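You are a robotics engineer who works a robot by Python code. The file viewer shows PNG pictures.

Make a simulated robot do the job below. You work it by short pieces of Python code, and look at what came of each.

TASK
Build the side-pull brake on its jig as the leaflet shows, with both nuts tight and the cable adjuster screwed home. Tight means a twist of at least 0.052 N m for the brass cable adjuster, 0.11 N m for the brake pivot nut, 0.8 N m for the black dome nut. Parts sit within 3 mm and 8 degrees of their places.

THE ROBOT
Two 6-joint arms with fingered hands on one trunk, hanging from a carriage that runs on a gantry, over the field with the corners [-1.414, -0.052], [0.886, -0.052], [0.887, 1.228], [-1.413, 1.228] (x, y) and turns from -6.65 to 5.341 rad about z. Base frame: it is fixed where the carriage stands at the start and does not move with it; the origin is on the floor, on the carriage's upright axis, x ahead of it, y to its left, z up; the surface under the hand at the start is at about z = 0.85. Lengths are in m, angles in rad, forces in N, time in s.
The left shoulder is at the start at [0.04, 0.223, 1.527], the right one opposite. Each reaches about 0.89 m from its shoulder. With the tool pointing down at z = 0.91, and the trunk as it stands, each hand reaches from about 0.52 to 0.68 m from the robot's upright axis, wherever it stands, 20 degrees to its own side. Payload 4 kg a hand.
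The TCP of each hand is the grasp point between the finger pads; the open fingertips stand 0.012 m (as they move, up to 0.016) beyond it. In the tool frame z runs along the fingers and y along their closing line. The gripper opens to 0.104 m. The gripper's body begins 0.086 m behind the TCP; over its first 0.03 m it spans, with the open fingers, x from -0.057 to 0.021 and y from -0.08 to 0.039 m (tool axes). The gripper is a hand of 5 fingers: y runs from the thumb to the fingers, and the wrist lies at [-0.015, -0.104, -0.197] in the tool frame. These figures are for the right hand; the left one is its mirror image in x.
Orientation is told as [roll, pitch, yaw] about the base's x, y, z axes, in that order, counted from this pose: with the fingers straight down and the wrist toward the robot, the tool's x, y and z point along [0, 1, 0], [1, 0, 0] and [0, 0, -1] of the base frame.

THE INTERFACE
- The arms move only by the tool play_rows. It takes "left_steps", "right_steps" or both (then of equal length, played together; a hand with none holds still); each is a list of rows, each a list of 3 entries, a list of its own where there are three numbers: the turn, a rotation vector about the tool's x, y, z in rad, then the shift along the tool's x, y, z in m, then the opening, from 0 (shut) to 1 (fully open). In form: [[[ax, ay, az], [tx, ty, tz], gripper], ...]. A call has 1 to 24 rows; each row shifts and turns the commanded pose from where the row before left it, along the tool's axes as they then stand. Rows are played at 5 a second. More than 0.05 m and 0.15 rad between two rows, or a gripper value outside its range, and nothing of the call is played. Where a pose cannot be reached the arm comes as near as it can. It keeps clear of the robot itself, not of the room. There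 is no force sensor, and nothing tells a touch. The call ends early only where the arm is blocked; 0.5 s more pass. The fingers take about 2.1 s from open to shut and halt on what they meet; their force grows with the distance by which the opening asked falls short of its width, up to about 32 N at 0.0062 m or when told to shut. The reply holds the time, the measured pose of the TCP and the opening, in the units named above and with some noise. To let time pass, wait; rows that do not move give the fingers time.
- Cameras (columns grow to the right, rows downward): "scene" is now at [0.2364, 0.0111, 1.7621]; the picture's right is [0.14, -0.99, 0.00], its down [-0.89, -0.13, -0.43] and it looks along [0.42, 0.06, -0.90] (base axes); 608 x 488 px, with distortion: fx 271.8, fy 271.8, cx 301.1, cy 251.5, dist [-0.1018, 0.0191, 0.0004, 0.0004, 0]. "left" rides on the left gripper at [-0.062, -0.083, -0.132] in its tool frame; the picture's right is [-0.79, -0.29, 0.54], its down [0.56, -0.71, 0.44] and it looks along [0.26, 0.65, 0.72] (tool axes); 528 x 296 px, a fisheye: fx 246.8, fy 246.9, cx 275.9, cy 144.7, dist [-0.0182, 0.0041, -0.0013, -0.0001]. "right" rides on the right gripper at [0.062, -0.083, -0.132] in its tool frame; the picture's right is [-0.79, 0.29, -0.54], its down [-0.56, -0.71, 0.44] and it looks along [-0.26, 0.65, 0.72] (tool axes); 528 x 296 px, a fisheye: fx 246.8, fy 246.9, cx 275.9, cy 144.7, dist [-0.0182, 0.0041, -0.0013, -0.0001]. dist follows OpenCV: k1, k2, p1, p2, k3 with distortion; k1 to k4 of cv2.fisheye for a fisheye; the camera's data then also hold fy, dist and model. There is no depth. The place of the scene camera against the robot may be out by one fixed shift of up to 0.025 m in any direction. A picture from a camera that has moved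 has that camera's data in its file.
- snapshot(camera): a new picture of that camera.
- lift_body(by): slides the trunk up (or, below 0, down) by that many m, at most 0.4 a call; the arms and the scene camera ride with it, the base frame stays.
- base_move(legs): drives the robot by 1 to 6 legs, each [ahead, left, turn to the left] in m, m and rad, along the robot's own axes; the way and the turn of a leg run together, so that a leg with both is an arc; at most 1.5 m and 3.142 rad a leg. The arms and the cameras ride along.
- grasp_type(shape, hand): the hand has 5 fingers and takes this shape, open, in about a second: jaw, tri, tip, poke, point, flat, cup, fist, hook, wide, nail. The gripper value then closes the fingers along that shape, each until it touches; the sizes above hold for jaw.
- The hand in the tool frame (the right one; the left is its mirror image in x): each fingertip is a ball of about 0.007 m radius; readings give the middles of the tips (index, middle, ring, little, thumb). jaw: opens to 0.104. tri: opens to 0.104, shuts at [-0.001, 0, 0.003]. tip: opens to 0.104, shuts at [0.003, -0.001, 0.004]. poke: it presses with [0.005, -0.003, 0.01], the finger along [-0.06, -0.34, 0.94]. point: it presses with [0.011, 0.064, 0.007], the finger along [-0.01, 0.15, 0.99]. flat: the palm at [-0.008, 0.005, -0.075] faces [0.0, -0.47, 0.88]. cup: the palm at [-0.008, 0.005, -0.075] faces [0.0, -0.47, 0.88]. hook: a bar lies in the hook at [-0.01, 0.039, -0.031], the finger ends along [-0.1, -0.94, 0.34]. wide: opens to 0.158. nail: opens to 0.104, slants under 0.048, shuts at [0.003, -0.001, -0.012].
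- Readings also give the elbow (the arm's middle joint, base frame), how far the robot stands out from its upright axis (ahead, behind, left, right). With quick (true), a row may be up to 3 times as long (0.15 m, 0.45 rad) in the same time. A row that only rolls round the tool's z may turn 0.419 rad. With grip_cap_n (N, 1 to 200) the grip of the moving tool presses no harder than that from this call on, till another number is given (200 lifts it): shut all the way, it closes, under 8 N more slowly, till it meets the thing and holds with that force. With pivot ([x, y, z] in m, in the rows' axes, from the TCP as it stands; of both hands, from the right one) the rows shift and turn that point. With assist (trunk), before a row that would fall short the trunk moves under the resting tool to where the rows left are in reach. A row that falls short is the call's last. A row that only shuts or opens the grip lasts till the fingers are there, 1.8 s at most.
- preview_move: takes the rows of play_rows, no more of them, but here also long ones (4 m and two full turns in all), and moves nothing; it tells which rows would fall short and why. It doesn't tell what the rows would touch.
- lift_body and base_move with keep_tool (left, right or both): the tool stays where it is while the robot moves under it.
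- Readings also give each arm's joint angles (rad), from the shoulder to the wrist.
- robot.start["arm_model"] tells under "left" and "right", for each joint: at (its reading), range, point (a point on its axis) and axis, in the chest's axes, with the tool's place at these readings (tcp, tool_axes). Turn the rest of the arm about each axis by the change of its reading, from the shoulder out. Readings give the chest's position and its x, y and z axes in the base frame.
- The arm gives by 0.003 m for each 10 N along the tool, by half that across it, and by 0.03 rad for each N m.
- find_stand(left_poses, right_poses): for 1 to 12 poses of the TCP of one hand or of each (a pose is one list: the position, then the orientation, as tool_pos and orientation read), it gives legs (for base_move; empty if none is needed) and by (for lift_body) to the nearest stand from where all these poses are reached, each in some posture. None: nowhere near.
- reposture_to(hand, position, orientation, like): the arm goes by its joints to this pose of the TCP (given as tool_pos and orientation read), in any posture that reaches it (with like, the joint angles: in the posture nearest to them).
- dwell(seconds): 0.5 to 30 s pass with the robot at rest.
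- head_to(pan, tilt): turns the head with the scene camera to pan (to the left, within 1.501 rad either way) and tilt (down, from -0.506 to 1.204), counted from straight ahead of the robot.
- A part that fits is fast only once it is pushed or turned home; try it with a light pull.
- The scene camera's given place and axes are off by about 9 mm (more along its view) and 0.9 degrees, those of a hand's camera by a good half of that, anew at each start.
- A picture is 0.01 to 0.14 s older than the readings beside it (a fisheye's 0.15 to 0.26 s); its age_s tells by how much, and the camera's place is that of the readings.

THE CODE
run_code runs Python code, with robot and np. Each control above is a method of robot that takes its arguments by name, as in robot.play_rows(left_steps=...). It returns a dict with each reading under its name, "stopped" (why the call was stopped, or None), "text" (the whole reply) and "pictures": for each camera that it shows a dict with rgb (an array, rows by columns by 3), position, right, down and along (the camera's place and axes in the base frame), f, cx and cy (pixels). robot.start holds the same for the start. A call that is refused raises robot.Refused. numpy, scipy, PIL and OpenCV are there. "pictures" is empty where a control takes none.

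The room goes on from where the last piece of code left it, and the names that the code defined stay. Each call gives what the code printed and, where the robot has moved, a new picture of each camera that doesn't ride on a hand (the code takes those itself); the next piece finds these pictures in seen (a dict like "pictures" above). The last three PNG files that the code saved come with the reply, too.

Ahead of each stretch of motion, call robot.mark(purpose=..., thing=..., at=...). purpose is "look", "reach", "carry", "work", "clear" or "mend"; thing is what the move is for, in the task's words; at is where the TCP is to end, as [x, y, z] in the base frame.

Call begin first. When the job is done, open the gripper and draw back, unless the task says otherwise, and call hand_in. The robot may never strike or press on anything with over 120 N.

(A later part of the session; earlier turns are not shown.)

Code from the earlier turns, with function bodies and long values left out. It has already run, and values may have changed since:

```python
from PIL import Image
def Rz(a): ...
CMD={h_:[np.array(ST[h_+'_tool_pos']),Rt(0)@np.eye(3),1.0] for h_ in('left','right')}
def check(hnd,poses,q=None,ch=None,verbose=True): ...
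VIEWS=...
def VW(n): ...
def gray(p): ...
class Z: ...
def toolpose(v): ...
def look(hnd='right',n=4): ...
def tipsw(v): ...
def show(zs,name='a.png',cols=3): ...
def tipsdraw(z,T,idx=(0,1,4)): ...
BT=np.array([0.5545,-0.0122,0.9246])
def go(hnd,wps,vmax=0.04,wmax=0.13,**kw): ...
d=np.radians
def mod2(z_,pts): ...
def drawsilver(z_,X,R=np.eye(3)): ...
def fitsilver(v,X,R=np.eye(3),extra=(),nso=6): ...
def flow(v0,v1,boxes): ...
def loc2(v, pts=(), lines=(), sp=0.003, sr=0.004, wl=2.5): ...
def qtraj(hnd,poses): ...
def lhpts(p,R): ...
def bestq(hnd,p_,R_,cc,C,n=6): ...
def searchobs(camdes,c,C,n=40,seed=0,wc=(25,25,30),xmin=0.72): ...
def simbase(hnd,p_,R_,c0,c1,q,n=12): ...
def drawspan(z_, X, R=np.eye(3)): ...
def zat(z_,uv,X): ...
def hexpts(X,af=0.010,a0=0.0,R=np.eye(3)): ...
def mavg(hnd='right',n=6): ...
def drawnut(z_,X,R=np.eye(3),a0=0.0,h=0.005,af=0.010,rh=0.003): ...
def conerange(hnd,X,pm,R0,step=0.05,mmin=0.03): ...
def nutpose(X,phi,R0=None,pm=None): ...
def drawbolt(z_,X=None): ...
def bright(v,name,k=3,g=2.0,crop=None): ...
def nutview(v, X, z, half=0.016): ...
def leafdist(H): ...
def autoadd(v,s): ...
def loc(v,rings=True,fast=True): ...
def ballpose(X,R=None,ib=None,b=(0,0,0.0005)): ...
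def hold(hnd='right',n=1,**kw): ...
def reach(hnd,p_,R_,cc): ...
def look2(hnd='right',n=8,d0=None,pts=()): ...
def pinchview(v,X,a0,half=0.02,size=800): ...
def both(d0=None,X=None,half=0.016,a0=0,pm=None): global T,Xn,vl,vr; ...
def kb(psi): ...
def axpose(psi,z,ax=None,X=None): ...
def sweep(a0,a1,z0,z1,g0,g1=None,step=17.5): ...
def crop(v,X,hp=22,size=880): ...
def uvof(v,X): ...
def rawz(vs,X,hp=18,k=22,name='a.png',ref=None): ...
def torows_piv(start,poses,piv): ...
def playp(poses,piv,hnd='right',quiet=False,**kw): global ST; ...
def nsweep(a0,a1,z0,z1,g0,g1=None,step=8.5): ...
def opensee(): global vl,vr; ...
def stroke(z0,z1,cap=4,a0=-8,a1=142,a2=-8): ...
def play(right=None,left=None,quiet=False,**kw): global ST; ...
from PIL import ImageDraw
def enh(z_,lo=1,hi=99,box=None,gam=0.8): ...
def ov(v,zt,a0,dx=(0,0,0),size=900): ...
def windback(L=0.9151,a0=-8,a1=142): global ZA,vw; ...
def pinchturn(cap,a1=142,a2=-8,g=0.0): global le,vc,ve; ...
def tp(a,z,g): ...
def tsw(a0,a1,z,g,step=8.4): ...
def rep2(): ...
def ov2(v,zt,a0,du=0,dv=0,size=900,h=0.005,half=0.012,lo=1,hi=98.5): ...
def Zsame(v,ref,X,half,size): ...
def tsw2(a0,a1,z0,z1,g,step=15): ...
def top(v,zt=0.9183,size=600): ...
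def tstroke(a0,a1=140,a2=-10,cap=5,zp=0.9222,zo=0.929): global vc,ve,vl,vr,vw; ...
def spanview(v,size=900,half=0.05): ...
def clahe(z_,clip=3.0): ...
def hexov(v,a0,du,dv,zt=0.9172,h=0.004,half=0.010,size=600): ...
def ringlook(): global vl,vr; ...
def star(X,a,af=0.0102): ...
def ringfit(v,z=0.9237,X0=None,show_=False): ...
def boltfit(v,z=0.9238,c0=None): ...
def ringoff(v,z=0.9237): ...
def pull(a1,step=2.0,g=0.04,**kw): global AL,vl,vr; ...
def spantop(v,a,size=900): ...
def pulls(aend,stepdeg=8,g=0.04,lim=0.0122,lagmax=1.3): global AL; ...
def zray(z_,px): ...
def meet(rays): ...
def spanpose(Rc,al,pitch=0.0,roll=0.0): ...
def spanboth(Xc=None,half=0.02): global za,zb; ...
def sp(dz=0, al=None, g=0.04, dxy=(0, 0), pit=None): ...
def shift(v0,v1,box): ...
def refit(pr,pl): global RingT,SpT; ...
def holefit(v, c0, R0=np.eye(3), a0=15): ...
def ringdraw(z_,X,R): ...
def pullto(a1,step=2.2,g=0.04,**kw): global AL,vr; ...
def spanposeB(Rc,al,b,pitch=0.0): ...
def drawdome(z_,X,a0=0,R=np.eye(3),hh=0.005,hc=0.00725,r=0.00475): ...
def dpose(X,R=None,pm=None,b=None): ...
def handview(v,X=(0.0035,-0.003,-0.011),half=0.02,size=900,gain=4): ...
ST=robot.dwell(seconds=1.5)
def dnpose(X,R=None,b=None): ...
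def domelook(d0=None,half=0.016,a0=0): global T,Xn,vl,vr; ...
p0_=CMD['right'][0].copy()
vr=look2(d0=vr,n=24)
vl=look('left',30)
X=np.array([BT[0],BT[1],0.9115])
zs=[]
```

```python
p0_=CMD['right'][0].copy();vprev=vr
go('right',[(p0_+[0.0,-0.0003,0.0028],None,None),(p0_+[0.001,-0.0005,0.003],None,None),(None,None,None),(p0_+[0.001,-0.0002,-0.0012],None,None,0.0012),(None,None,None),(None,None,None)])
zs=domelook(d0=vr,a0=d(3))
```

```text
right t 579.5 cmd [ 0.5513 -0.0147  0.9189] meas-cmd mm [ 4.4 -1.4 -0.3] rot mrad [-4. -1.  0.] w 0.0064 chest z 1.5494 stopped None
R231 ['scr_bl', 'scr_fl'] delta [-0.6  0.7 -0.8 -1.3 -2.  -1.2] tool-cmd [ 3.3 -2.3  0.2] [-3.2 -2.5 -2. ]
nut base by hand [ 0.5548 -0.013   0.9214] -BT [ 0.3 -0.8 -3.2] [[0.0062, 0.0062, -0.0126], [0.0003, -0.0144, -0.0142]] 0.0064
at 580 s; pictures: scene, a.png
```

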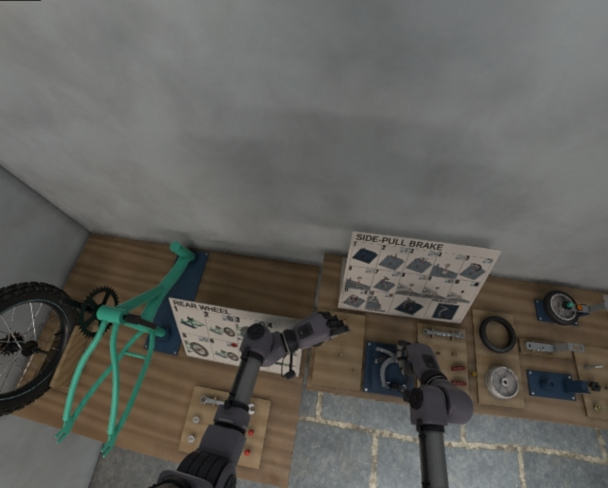

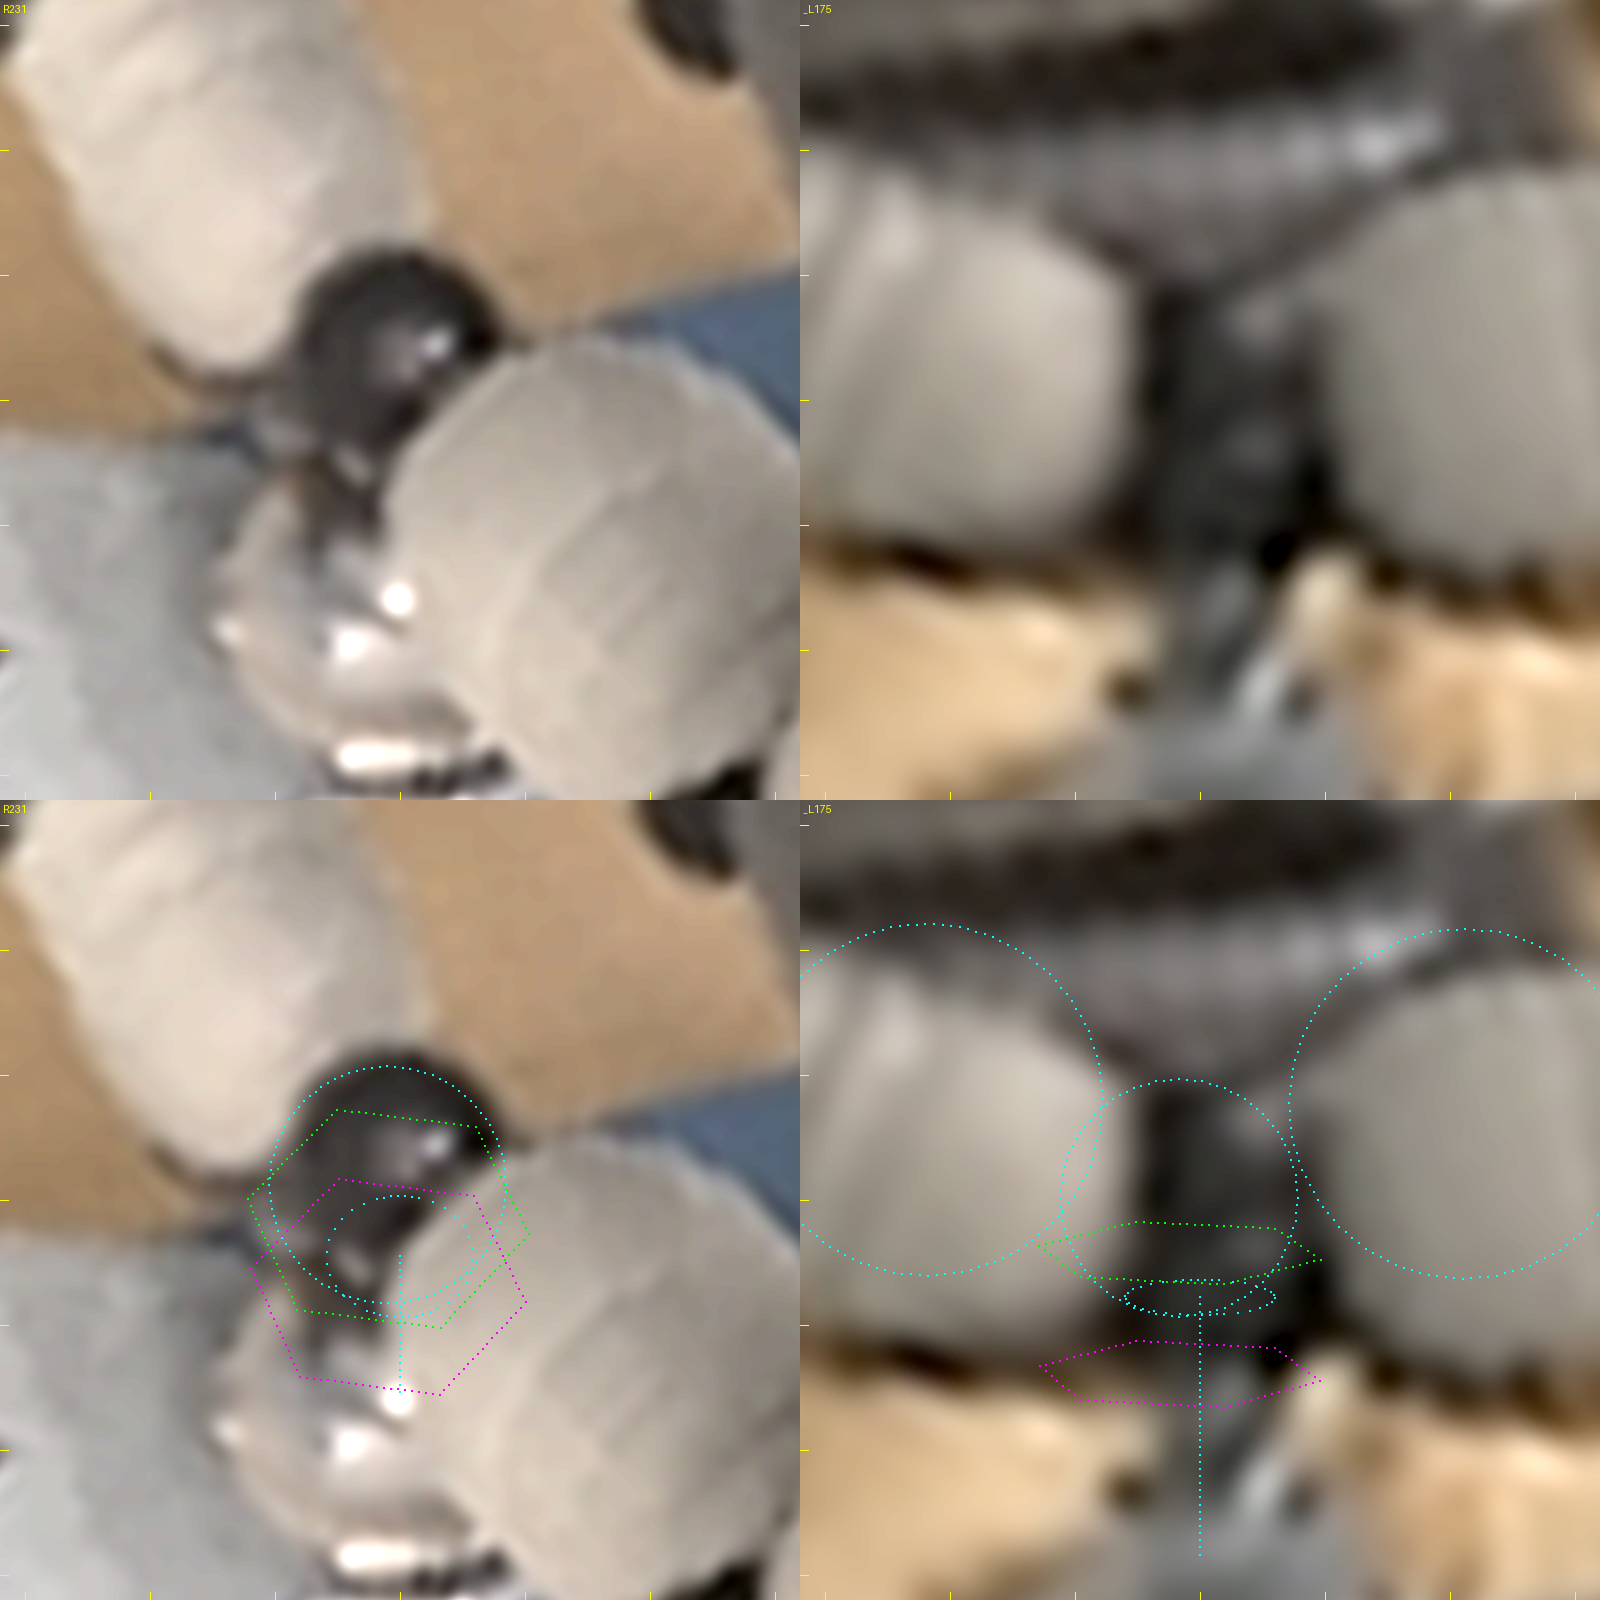

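```python
AXW=np.array([BT[0]+0.0002,BT[1],0.9235])
pp,RR=toolpose(vr);pmA=RR.T@(AXW-pp);print('axis point in tool',pmA)
print(conerange('right',AXW,pmA,CMD['right'][1]))
# bias along earlier sweeps
for v in ['R129','R130','R135','R137','R140','R141','R146','R152','R153','R155','R157','R158','R161','R163','R169','R171']:
    p=VIEWS[v][1];pp_,RR_=toolpose(v);print(v,int(np.degrees(np.arctan2(p['cmd'][1][1,0],p['cmd'][1][0,0]))),((pp_-p['cmd'][0])*1000).round(1))
```

```text
axis point in tool [ 0.0014 -0.0046 -0.0045]
[(-42, array([-0.44, -0.16,  1.59, -0.71, -0.56,  1.14]), np.float64(1.99)), (131, array([ 0.23, -0.  ,  1.13,  0.37, -1.97, -2.25]), np.float64(1.26))]
R129 132 [ 0.5  1.8 -0.6]
R130 12 [ 2.8 -0.5  0.1]
R135 136 [ 0.9  0.4 -1.6]
R137 -7 [ 3.2 -1.8  1.2]
R140 140 [-0.5  1.2 -1.5]
R141 -7 [ 3.8 -0.1 -2. ]
R146 142 [ 0.8  1.3 -7.1]
R152 142 [ 0.3  1.6 -5.6]
R153 -7 [ 3.3 -0.8 -2.6]
R155 95 [ 1.9  1.8 -3.5]
R157 45 [ 2.  -0.9  3.9]
R158 -9 [ 2.9 -2.3  3.7]
R161 140 [ 0.9  1.1 -1.2]
R163 -9 [ 3.8 -0.8  2.7]
R169 110 [ 2.4  2.1 -0.9]
R171 20 [ 3.6 -0.2  2.5]
at 580 s; pictures: none, as the robot has not moved
```

```python
robot.mark(purpose='work',thing='black dome nut',at=CMD['right'][0].tolist())
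PC0,RC0,_=CMD['right'];PC0=PC0.copy();RC0=RC0.copy();AXC=PC0+RC0@pmA
def cone(a,dz=0.0,g=0.0):
    R=Rz(d(a))@RC0;t=a/117;db=np.array([-0.0021,0.0030,0])*t
    return (AXC-R@pmA-db+[0,0,dz],R,g)
def cones(a0,a1,dz0=0,dz1=0,g=0.0,step=8.0):
    n=int(np.ceil(abs(a1-a0)/step));return [cone(a0+(a1-a0)*i/n,dz0+(dz1-dz0)*i/n,g) for i in range(1,n+1)]
P_=cones(0,112,0.0003,0.0003);check('right',P_)
play(right=P_+[P_[-1]]*2)
NBT=pmA.copy()
zs=domelook(a0=d(115))
```

```text
check right n 14 err 0.0000 margin 0.13 jump 0.17 q [ 0.17  0.09  1.24  0.63 -1.88 -1.93]
right t 582.9 cmd [ 0.5579 -0.0111  0.9192] meas-cmd mm [ 2.9 -0.2 -0.1] rot mrad [-7. -5. 10.] w 0.0053 chest z 1.5494 stopped None
R232 ['scr_fr'] delta [ 0.2 -0.3 -0.1  0.5  0.4  0.3] tool-cmd [ 1.5  1.7 -0.1] [-3.7 -4.3  8.4]
nut base by hand [ 0.5549 -0.0111  0.9235] -BT [ 0.4  1.1 -1.1] [[0.0063, 0.0049, -0.0112], [0.0021, -0.0147, -0.0131]] 0.0053
at 583 s; pictures: scene, a.png
```

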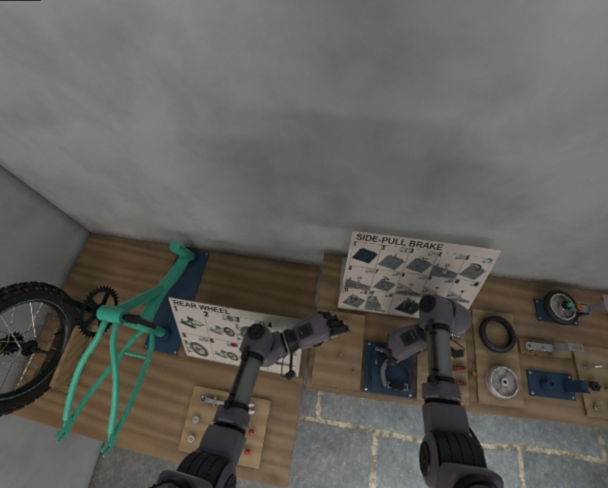

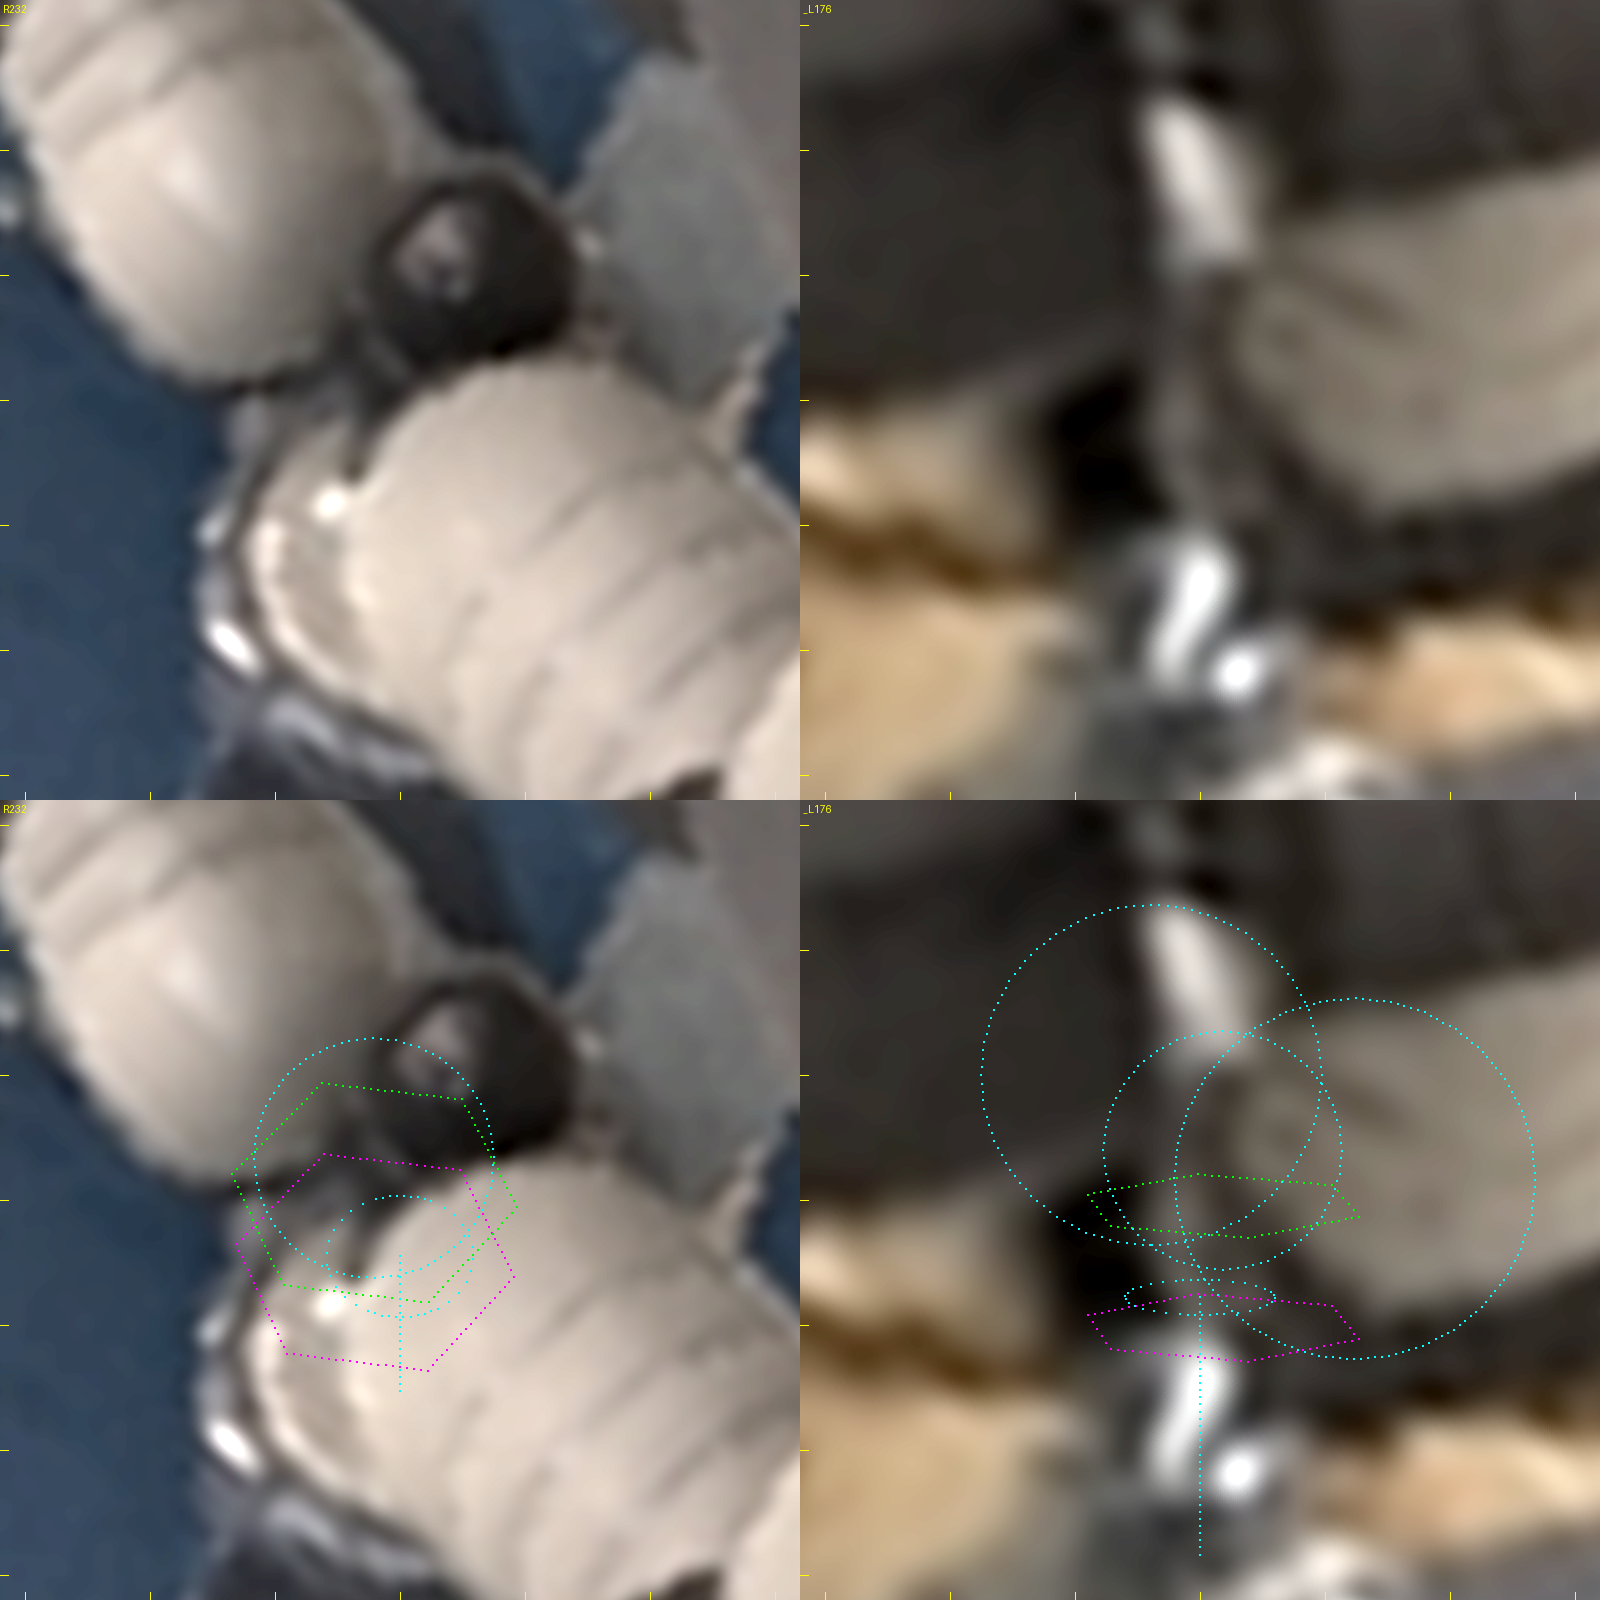

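```python
vr=look2(d0=vr,n=20);vl=look('left',24)
X=np.array([BT[0],BT[1],0.9115])
zs=[]
for v in ['R169',vr]:
    z_=Z(v,X,0.04,'top',980);z_.circ([BT[0],BT[1],0.913],0.007,(255,0,0));drawbolt(z_);drawdome(z_,[BT[0],BT[1],0.9235]);zs.append(z_)
for v in ['L175',vl]:
    z_=Zsame(v,'L140',BT+[0,0,-0.003],0.045,980);drawbolt(z_);zs.append(z_)
show(zs,cols=2);print(VIEWS['L175'][1]['position'],VIEWS[vl][1]['position'],VIEWS['L175'][1]['along'],VIEWS[vl][1]['along'])
```

```text
R233 ['scr_fr'] delta [ 0.3 -0.3 -0.1  0.6  0.4  0.3] tool-cmd [ 1.6  1.7 -0.1] [-3.6 -4.3  8.4]
[0.8448 0.0664 1.002 ] [0.8462 0.0671 0.9998] [-0.7215 -0.6917  0.0304] [-0.7217 -0.6916  0.0308]
at 583 s; pictures: a.png
```

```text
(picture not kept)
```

```python
def gam(z_,g=0.5):
    a=np.asarray(z_.im).astype(float)/255;z_.im=Image.fromarray((255*a**g).astype(np.uint8));z_.d=ImageDraw.Draw(z_.im);return z_
vl=look('left',40)
zs=[gam(handview('R231',half=0.016,size=980,gain=3),0.6),gam(handview(vr,half=0.016,size=980,gain=3),0.6),gam(Zsame('L175','L140',BT+[0,0,0.003],0.02,980),0.55),gam(Zsame(vl,'L140',BT+[0,0,0.003],0.02,980),0.55)]
show(zs,cols=2)
```

```text
at 583 s; pictures: a.png
```

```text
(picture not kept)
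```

```python
robot.mark(purpose='mend',thing='black dome nut',at=(CMD['right'][0]+[-0.0008,0.0027,-0.0008]).tolist())
p0_=CMD['right'][0].copy()
go('right',[(p0_+[-0.0008,0.0027,-0.0008],None,None,0.001),(None,None,None),(None,None,None)])
vr=look2(d0=vr,n=16);vl=look('left',30);print(np.array(ST['right_fingertips'])[[0,4]].tolist(),ST['right_width'])
zs=[gam(handview('R233',half=0.016,size=980,gain=2),0.7),gam(handview(vr,half=0.016,size=980,gain=2),0.7),gam(Zsame('L175','L140',BT+[0,0.01,-0.003],0.035,980),0.7),gam(Zsame(vl,'L140',BT+[0,0.01,-0.003],0.035,980),0.7)]
show(zs,cols=2)
```

```text
right t 583.9 cmd [ 0.5571 -0.0084  0.9184] meas-cmd mm [ 2.5 -1.4  0.1] rot mrad [-8. -4. 10.] w 0.0049 chest z 1.5494 stopped None
R234 ['scr_fr'] delta [ 0.8 -0.3 -0.   0.5  1.3  0.7] tool-cmd [ 0.8 -0.1  0.5] [-5.4 -1.2  8.8]
[[0.0063, 0.006, -0.0122], [0.0017, -0.0134, -0.0131]] 0.0049
at 584 s; pictures: scene, a.png
```

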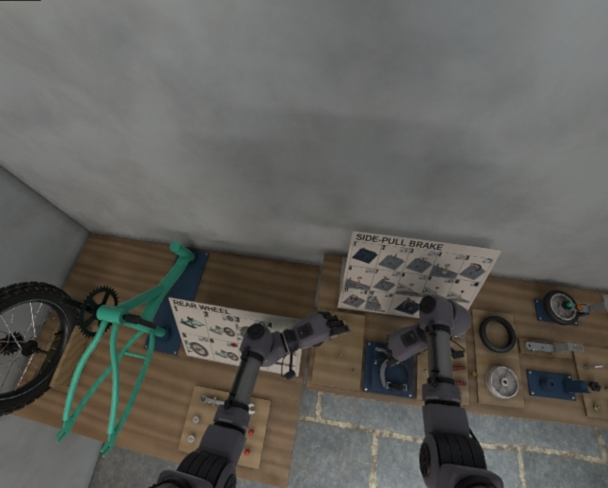

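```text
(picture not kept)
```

```python
p0_=CMD['right'][0].copy()
go('right',[(p0_,None,0.135),(p0_+[0.0012,-0.003,0.0006],None,0.14),(None,None,None),(None,None,None)])
vr=look2(d0=vr,n=16);vl=look('left',30);print(np.array(ST['right_fingertips'])[[0,4]].tolist(),ST['right_width'])
z_=gam(Z(vr,BT+[0,0,0.003],0.016,'side',980,gain=2),0.7);drawdome(z_,[BT[0],BT[1],0.9232]);z_.circ([BT[0],BT[1],0.9125],0.007,(255,0,0))
zs=[gam(handview(vr,half=0.016,size=980,gain=2),0.7),z_,gam(Zsame('L175','L140',BT+[0,0.01,-0.003],0.035,980),0.7),gam(Zsame(vl,'L140',BT+[0,0.01,-0.003],0.035,980),0.7)]
show(zs,cols=2)
```

```text
right t 585.8 cmd [ 0.5583 -0.0114  0.919 ] meas-cmd mm [ 3.2 -0.9 -1.9] rot mrad [-5. -0.  7.] w 0.0157 chest z 1.5494 stopped None
R235 ['scr_fr'] delta [ 0.4  0.   0.1 -0.1  0.7  0.3] tool-cmd [ 2.  -0.7  1. ] [-4.8 -0.1  4.9]
[[0.0082, 0.0131, -0.0116], [-0.0002, -0.0162, -0.013]] 0.0157
at 586 s; pictures: scene, a.png
```

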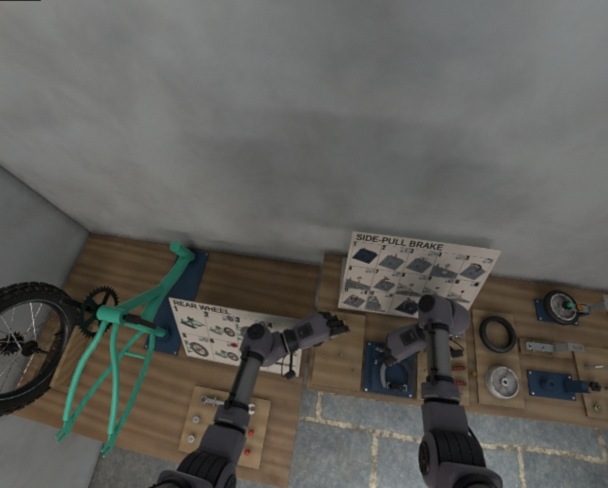

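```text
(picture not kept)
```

```python
p0_=CMD['right'][0].copy()
go('right',[(p0_,None,0.24),(p0_+[0,0,0.022],None,0.26,0.008),(None,None,None),(None,None,None)],quiet=True)
vA=look2(d0=vr,n=20)
pq,Rq,_=tp(70,0.962,0.3);pq2,Rq2,_=tp(15,0.962,0.3)
go('right',[(pq,Rq,0.3),(pq2,Rq2,0.3)],quiet=True)
ST=robot.grasp_type(shape='tri',hand='right');CMD['right'][2]=1.0
go('right',[tp(15,0.95,0.3)+(0.002,),(None,None,None),(None,None,None)])
vB=look2(n=20);vl=look('left',30)
zs=[]
for v in (vA,vB):
    zs.append(gam(Z(v,BT+[0,0,0.0],0.016,'side',650,gain=2.5),0.7))
zs.append(gam(Zsame(vl,'L140',BT+[0,0,0.0],0.016,650),0.7))
for v in (vA,vB):
    z_=gam(Z(v,BT+[0,0,0.0],0.016,'side',650,gain=2.5),0.7);drawdome(z_,[BT[0],BT[1],0.924]);z_.circ([BT[0],BT[1],0.9125],0.007,(255,0,0));zs.append(z_)
z_=gam(Zsame(vl,'L140',BT+[0,0,0.0],0.016,650),0.7);drawdome(z_,[BT[0],BT[1]+0.0011,0.924]);zs.append(z_)
show(zs,cols=3)
```

```text
R236 ['scr_fr'] delta [-0.4  0.5  0.2 -0.9 -0.5 -0.3] tool-cmd [ 2.6  0.7 -1.2] [-4.3  0.2  4.2]
right t 594.0 cmd [ 0.5532 -0.0109  0.9512] meas-cmd mm [ 2.7 -2.1 -1.7] rot mrad [-9. -4.  5.] w 0.0329 chest z 1.5494 stopped None
R237 ['scr_bl', 'scr_fl'] delta [-0.5  0.7 -0.2 -1.3 -1.  -0.1] tool-cmd [ 3.8 -1.9 -1.7] [-8.4 -5.8  5.2]
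at 594 s; pictures: scene, a.png
```

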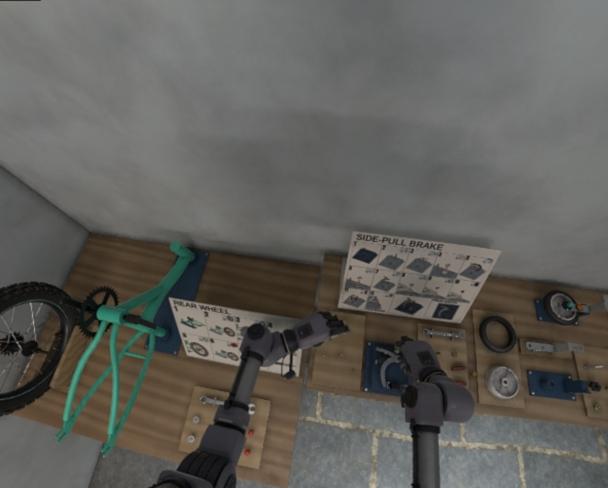

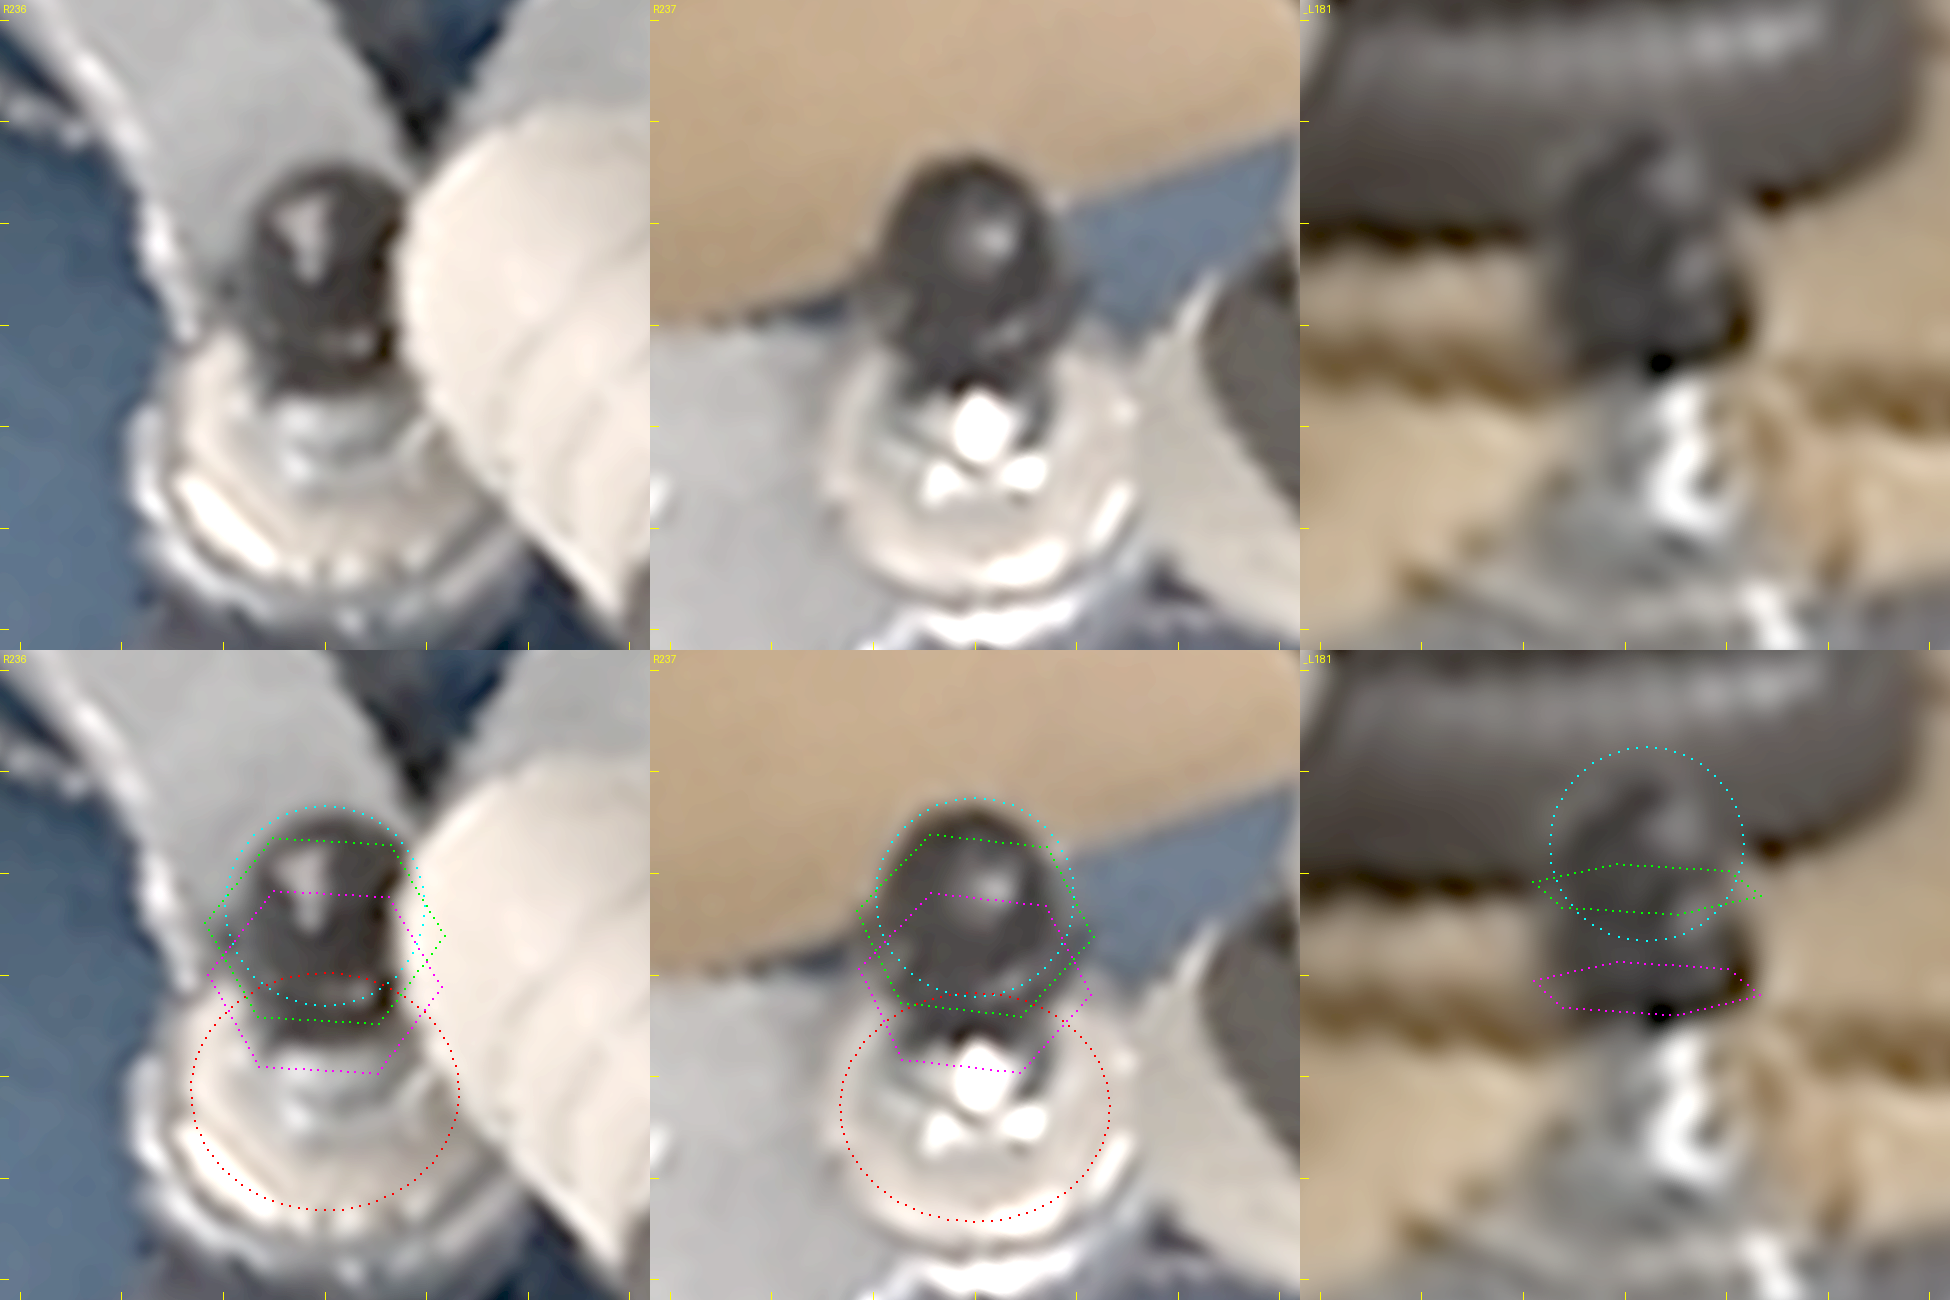

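```python
robot.mark(purpose='work',thing='black dome nut',at=tp(140,0.9315,0)[0].tolist())
ZG=0.9315
play(right=tsw2(15,110,0.95,0.946,0.2,8)+tsw2(110,140,0.946,ZG,0.17,6)+[tp(140,ZG,0.17)]*2)
vw=look2(n=14);T=tipsw(vw);print(T[[0,1,4]]-[BT[0],BT[1],0.9237],np.linalg.norm((T[[0,1,4]]-BT)[:,:2],axis=1))
pp,RR=toolpose(vw);print('axis in tool',RR.T@([BT[0],BT[1],0.927]-pp))
z_=gam(Z(vw,BT+[0,0,0.003],0.022,'side',900,gain=2.5),0.7);z2=gam(Z(vw,BT+[0,0,0.003],0.022,'side',900,gain=2.5),0.7);drawdome(z2,[BT[0],BT[1],0.9235]);tipsdraw(z2,T);z2.circ([BT[0],BT[1],0.9125],0.0076,(255,0,0))
show([z_,z2],cols=2)
```

```text
right t 597.9 cmd [ 0.5524 -0.0131  0.9318] meas-cmd mm [ 5.  -1.1 -0.7] rot mrad [-6. -1.  7.] w 0.0186 chest z 1.5494 stopped None
R238 ['scr_br', 'scr_fr'] delta [ 0.8 -0.4 -0.1  0.9  1.9 -0.7] tool-cmd [ 2.2  0.6 -1.7] [-6.6  2.1  6.1]
[[ 0.0049  0.0164  0.0025]
 [ 0.0179  0.0064  0.0033]
 [-0.01   -0.0131  0.003 ]] [0.0171 0.019  0.0165]
axis in tool [0.0003 0.0001 0.0032]
at 598 s; pictures: scene, a.png
```

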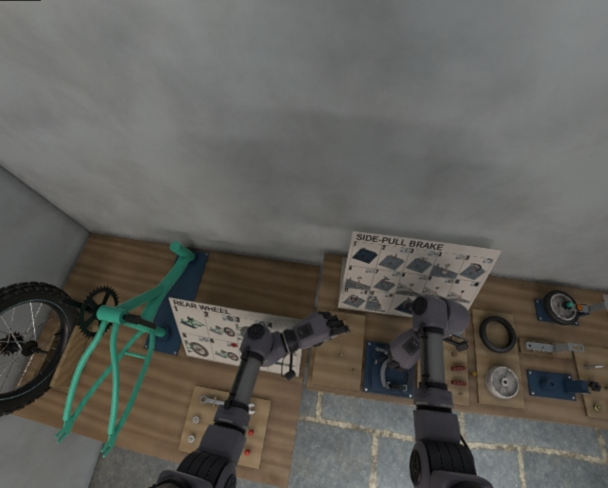

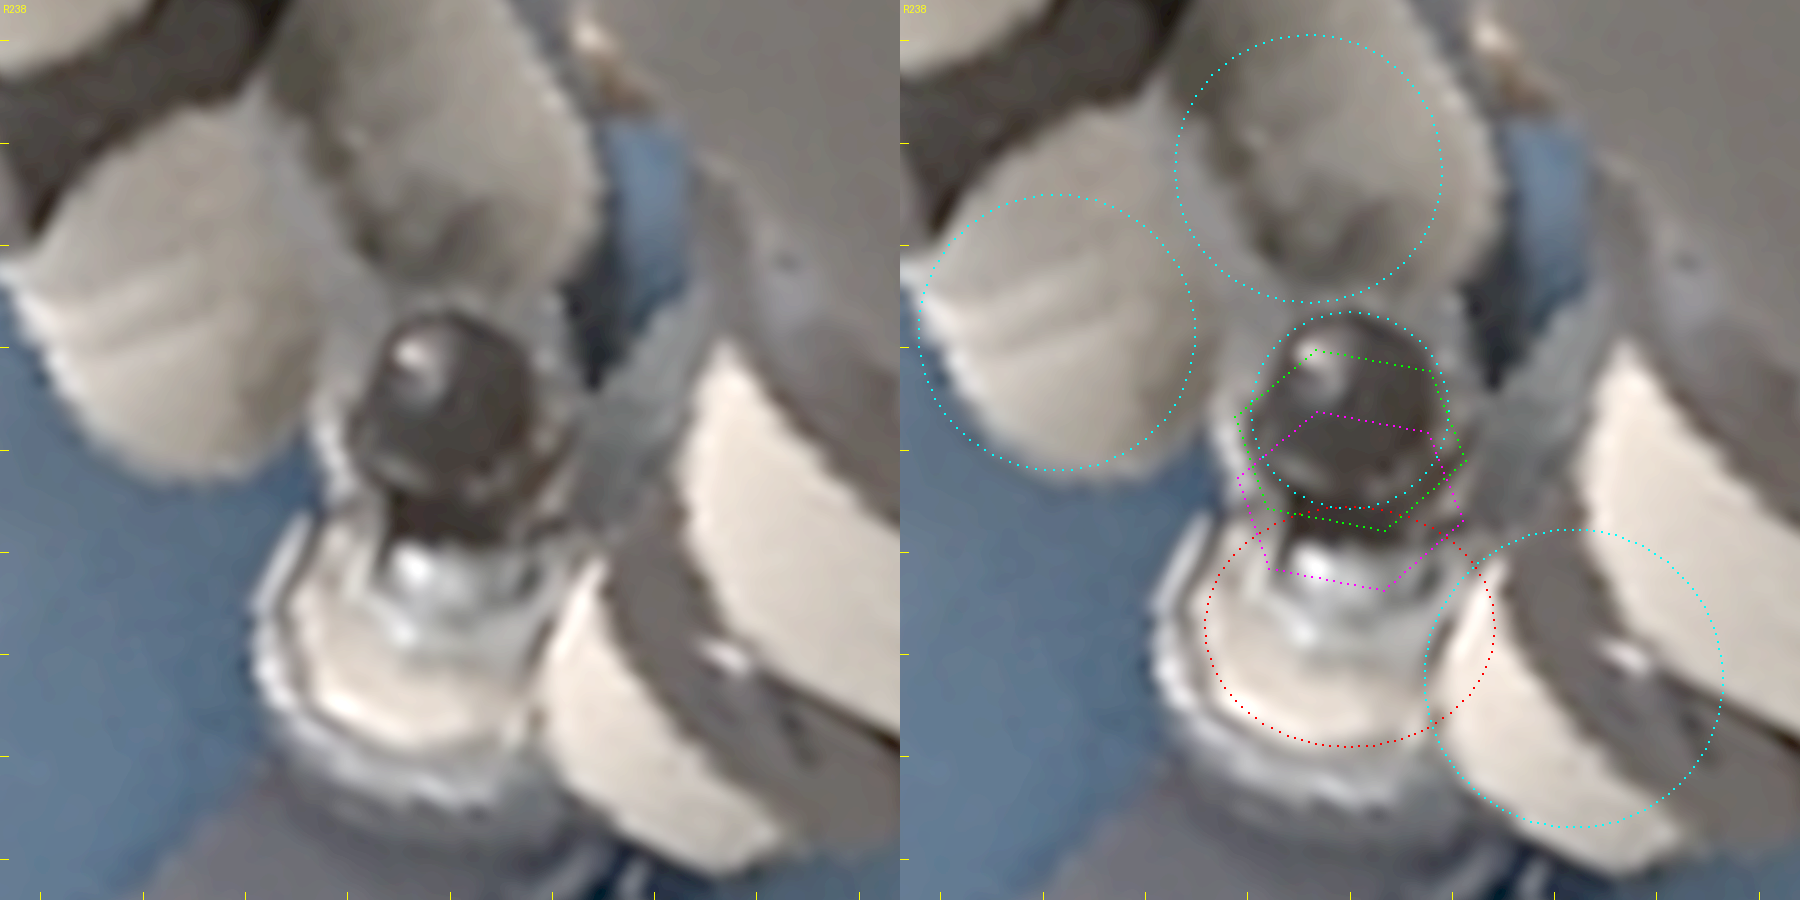

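```python
def dtp(a,z,g,corr_=(0,0)):
    p,R,g=tp(a,z,g);t=np.clip((a+10)/150,0,1);return (p+np.array([corr_[0],corr_[1],0])*t,R,g)
def dsw(a0,a1,z0,z1,g,corr_=(0,0),step=15):
    n=int(np.ceil(abs(a1-a0)/step));return [dtp(a0+(a1-a0)*i/n,z0+(z1-z0)*i/n,g,corr_) for i in range(1,n+1)]
cx_=(-0.0018,0.0015)
play(right=[dtp(140,ZG+0.0005,0.17,cx_),dtp(140,ZG+0.0005,0.17,cx_),dtp(140,ZG+0.0005,0.04,cx_)],grip_cap_n=4,quiet=True);rep2()
vc=look2(d0=vw,n=10)
play(right=dsw(140,-10,ZG+0.0003,ZG-0.001,0.04,cx_,step=12.5)+[dtp(-10,ZG-0.001,0.04)]*2,quiet=True);rep2()
ve=look2(d0=vB,n=12);vl=look('left',20)
zs=[gam(Z(v,BT+[0,0,0.003],0.02,'side',650,gain=2.5),0.7) for v in (vc,ve)]+[gam(Zsame(vl,'L140',BT+[0,0.004,0.0],0.025,650),0.7)]
show(zs,cols=3)
```

```text
pos [ 2.1 -1.5 -1.9] rot [-7.8  2.7  5.1] [[0.0062, 0.0101, 0.0039], [-0.0097, 0.0102, 0.0033], [-0.0001, -0.0108, 0.0016]]
R239 ['scr_br', 'scr_fr'] delta [ 0.8  0.3  0.1 -0.4  2.  -1. ] tool-cmd [ 1.7  0.6 -2.9] [-7.   2.9  5.2]
  pos [ 6.7 -1.1 -1. ] rot [-8.2 -1.1  4.5] [[0.0058, 0.0098, 0.0045], [-0.0102, 0.0088, 0.003], [-0.0008, -0.0103, 0.0021]]
R240 ['scr_bl'] delta [-0.2  1.1 -0.5 -2.3 -0.5 -0.4] tool-cmd [ 4.3 -1.6 -1.2] [-8.4  0.   4. ]
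at 603 s; pictures: scene, a.png
```

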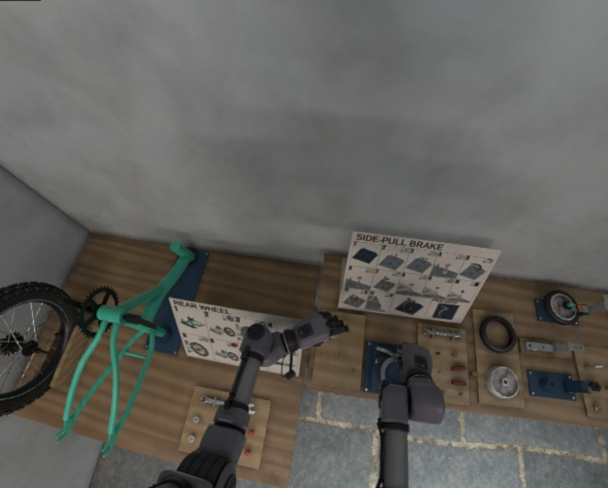

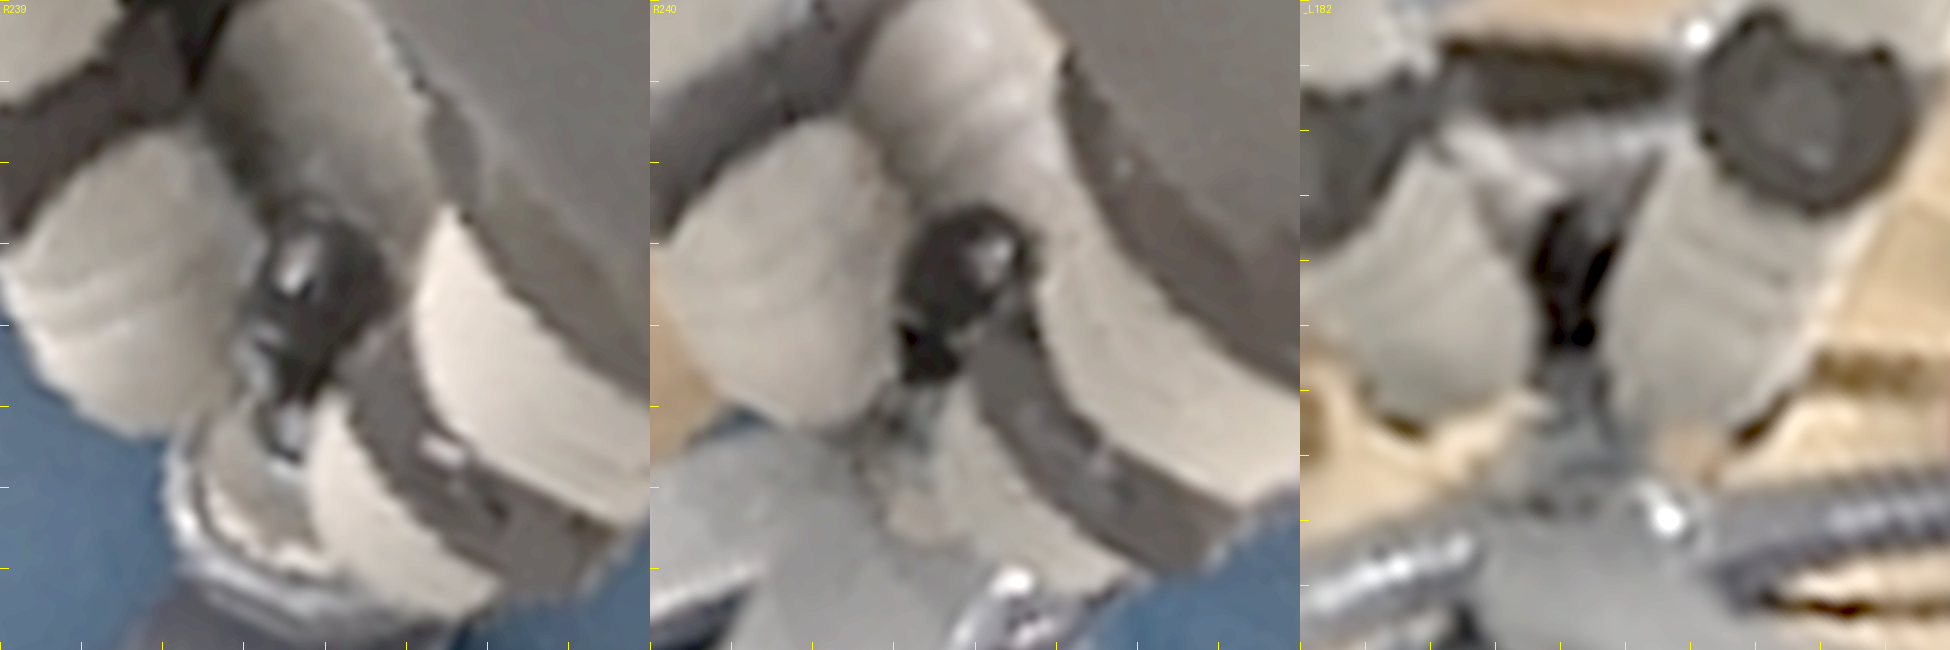

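```python
HL=[]
def dopen(z):
    play(right=[dtp(-10,z,0.17),dtp(-10,z,0.17)],quiet=True);v=look('left',24);HL.append(v);return v
def dstroke(z,dz=-0.0008,cap=4,cx=(-0.0006,0.001),lookw=False):
    global vw
    play(right=dsw(-10,140,z,z,0.17,cx,step=15),quiet=True)
    if lookw:
        vw=look2(d0=vw,n=8);pp,RR=toolpose(vw);print('   axis in tool',((RR.T@([BT[0],BT[1],0.927]-pp))*1000).round(1))
    play(right=[dtp(140,z,0.04,cx)],grip_cap_n=cap,quiet=True);a=np.array(ST['right_fingertips'])[[0,1,4]]
    play(right=dsw(140,-10,z,z+dz,0.04,cx,step=15),quiet=True);b=np.array(ST['right_fingertips'])[[0,1,4]]
    print('t',ST['time_s'],'tips y',(a[:,1]*1000).round(1),(b[:,1]*1000).round(1),'z',(b[:,2]*1000).round(1),'w',ST['right_width'])
    return dopen(z+dz)
def hshow(vs,half=0.014):
    zs=[]
    for v in vs:
        z_=gam(Zsame(v,'L140',BT+[0,0.001,-0.002],half,490),0.75)
        for zz in (0.917,0.921,0.925,0.929,0.933): z_.line([[BT[0],BT[1]-0.009,zz],[BT[0],BT[1]-0.006,zz]],(255,0,0))
        zs.append(z_)
    show(zs,cols=4)
dopen(ZG)
dstroke(ZG+0.0008,lookw=True);dstroke(ZG+0.0004,lookw=True)
hshow(['L181']+HL)
```

```text
R241 ['scr_br', 'scr_fr'] delta [ 1.3  0.  -1.3  0.2  2.6 -1.3] tool-cmd [ 2.7  1.1 -2.2] [-3.5 -5.2  5.9]
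   axis in tool [-0.8 -1.   3.5]
t 609.9 tips y [ 10.3   6.5 -10.8] [  8.9   6.3 -10.8] z [4.3 2.6 3. ] w 0.0048
R242 ['scr_br', 'scr_fr'] delta [ 1.5  0.2 -2.7 -0.3  2.4 -1.2] tool-cmd [ 2.8  2.  -2.2] [-6.8 -4.3  6.2]
   axis in tool [-1.3 -1.7  3. ]
t 617.7 tips y [ 10.6   9.3 -10.6] [ 8.1  7.9 -9.5] z [3.6 2.  1.7] w 0.0067
at 619 s; pictures: scene, a.png
```

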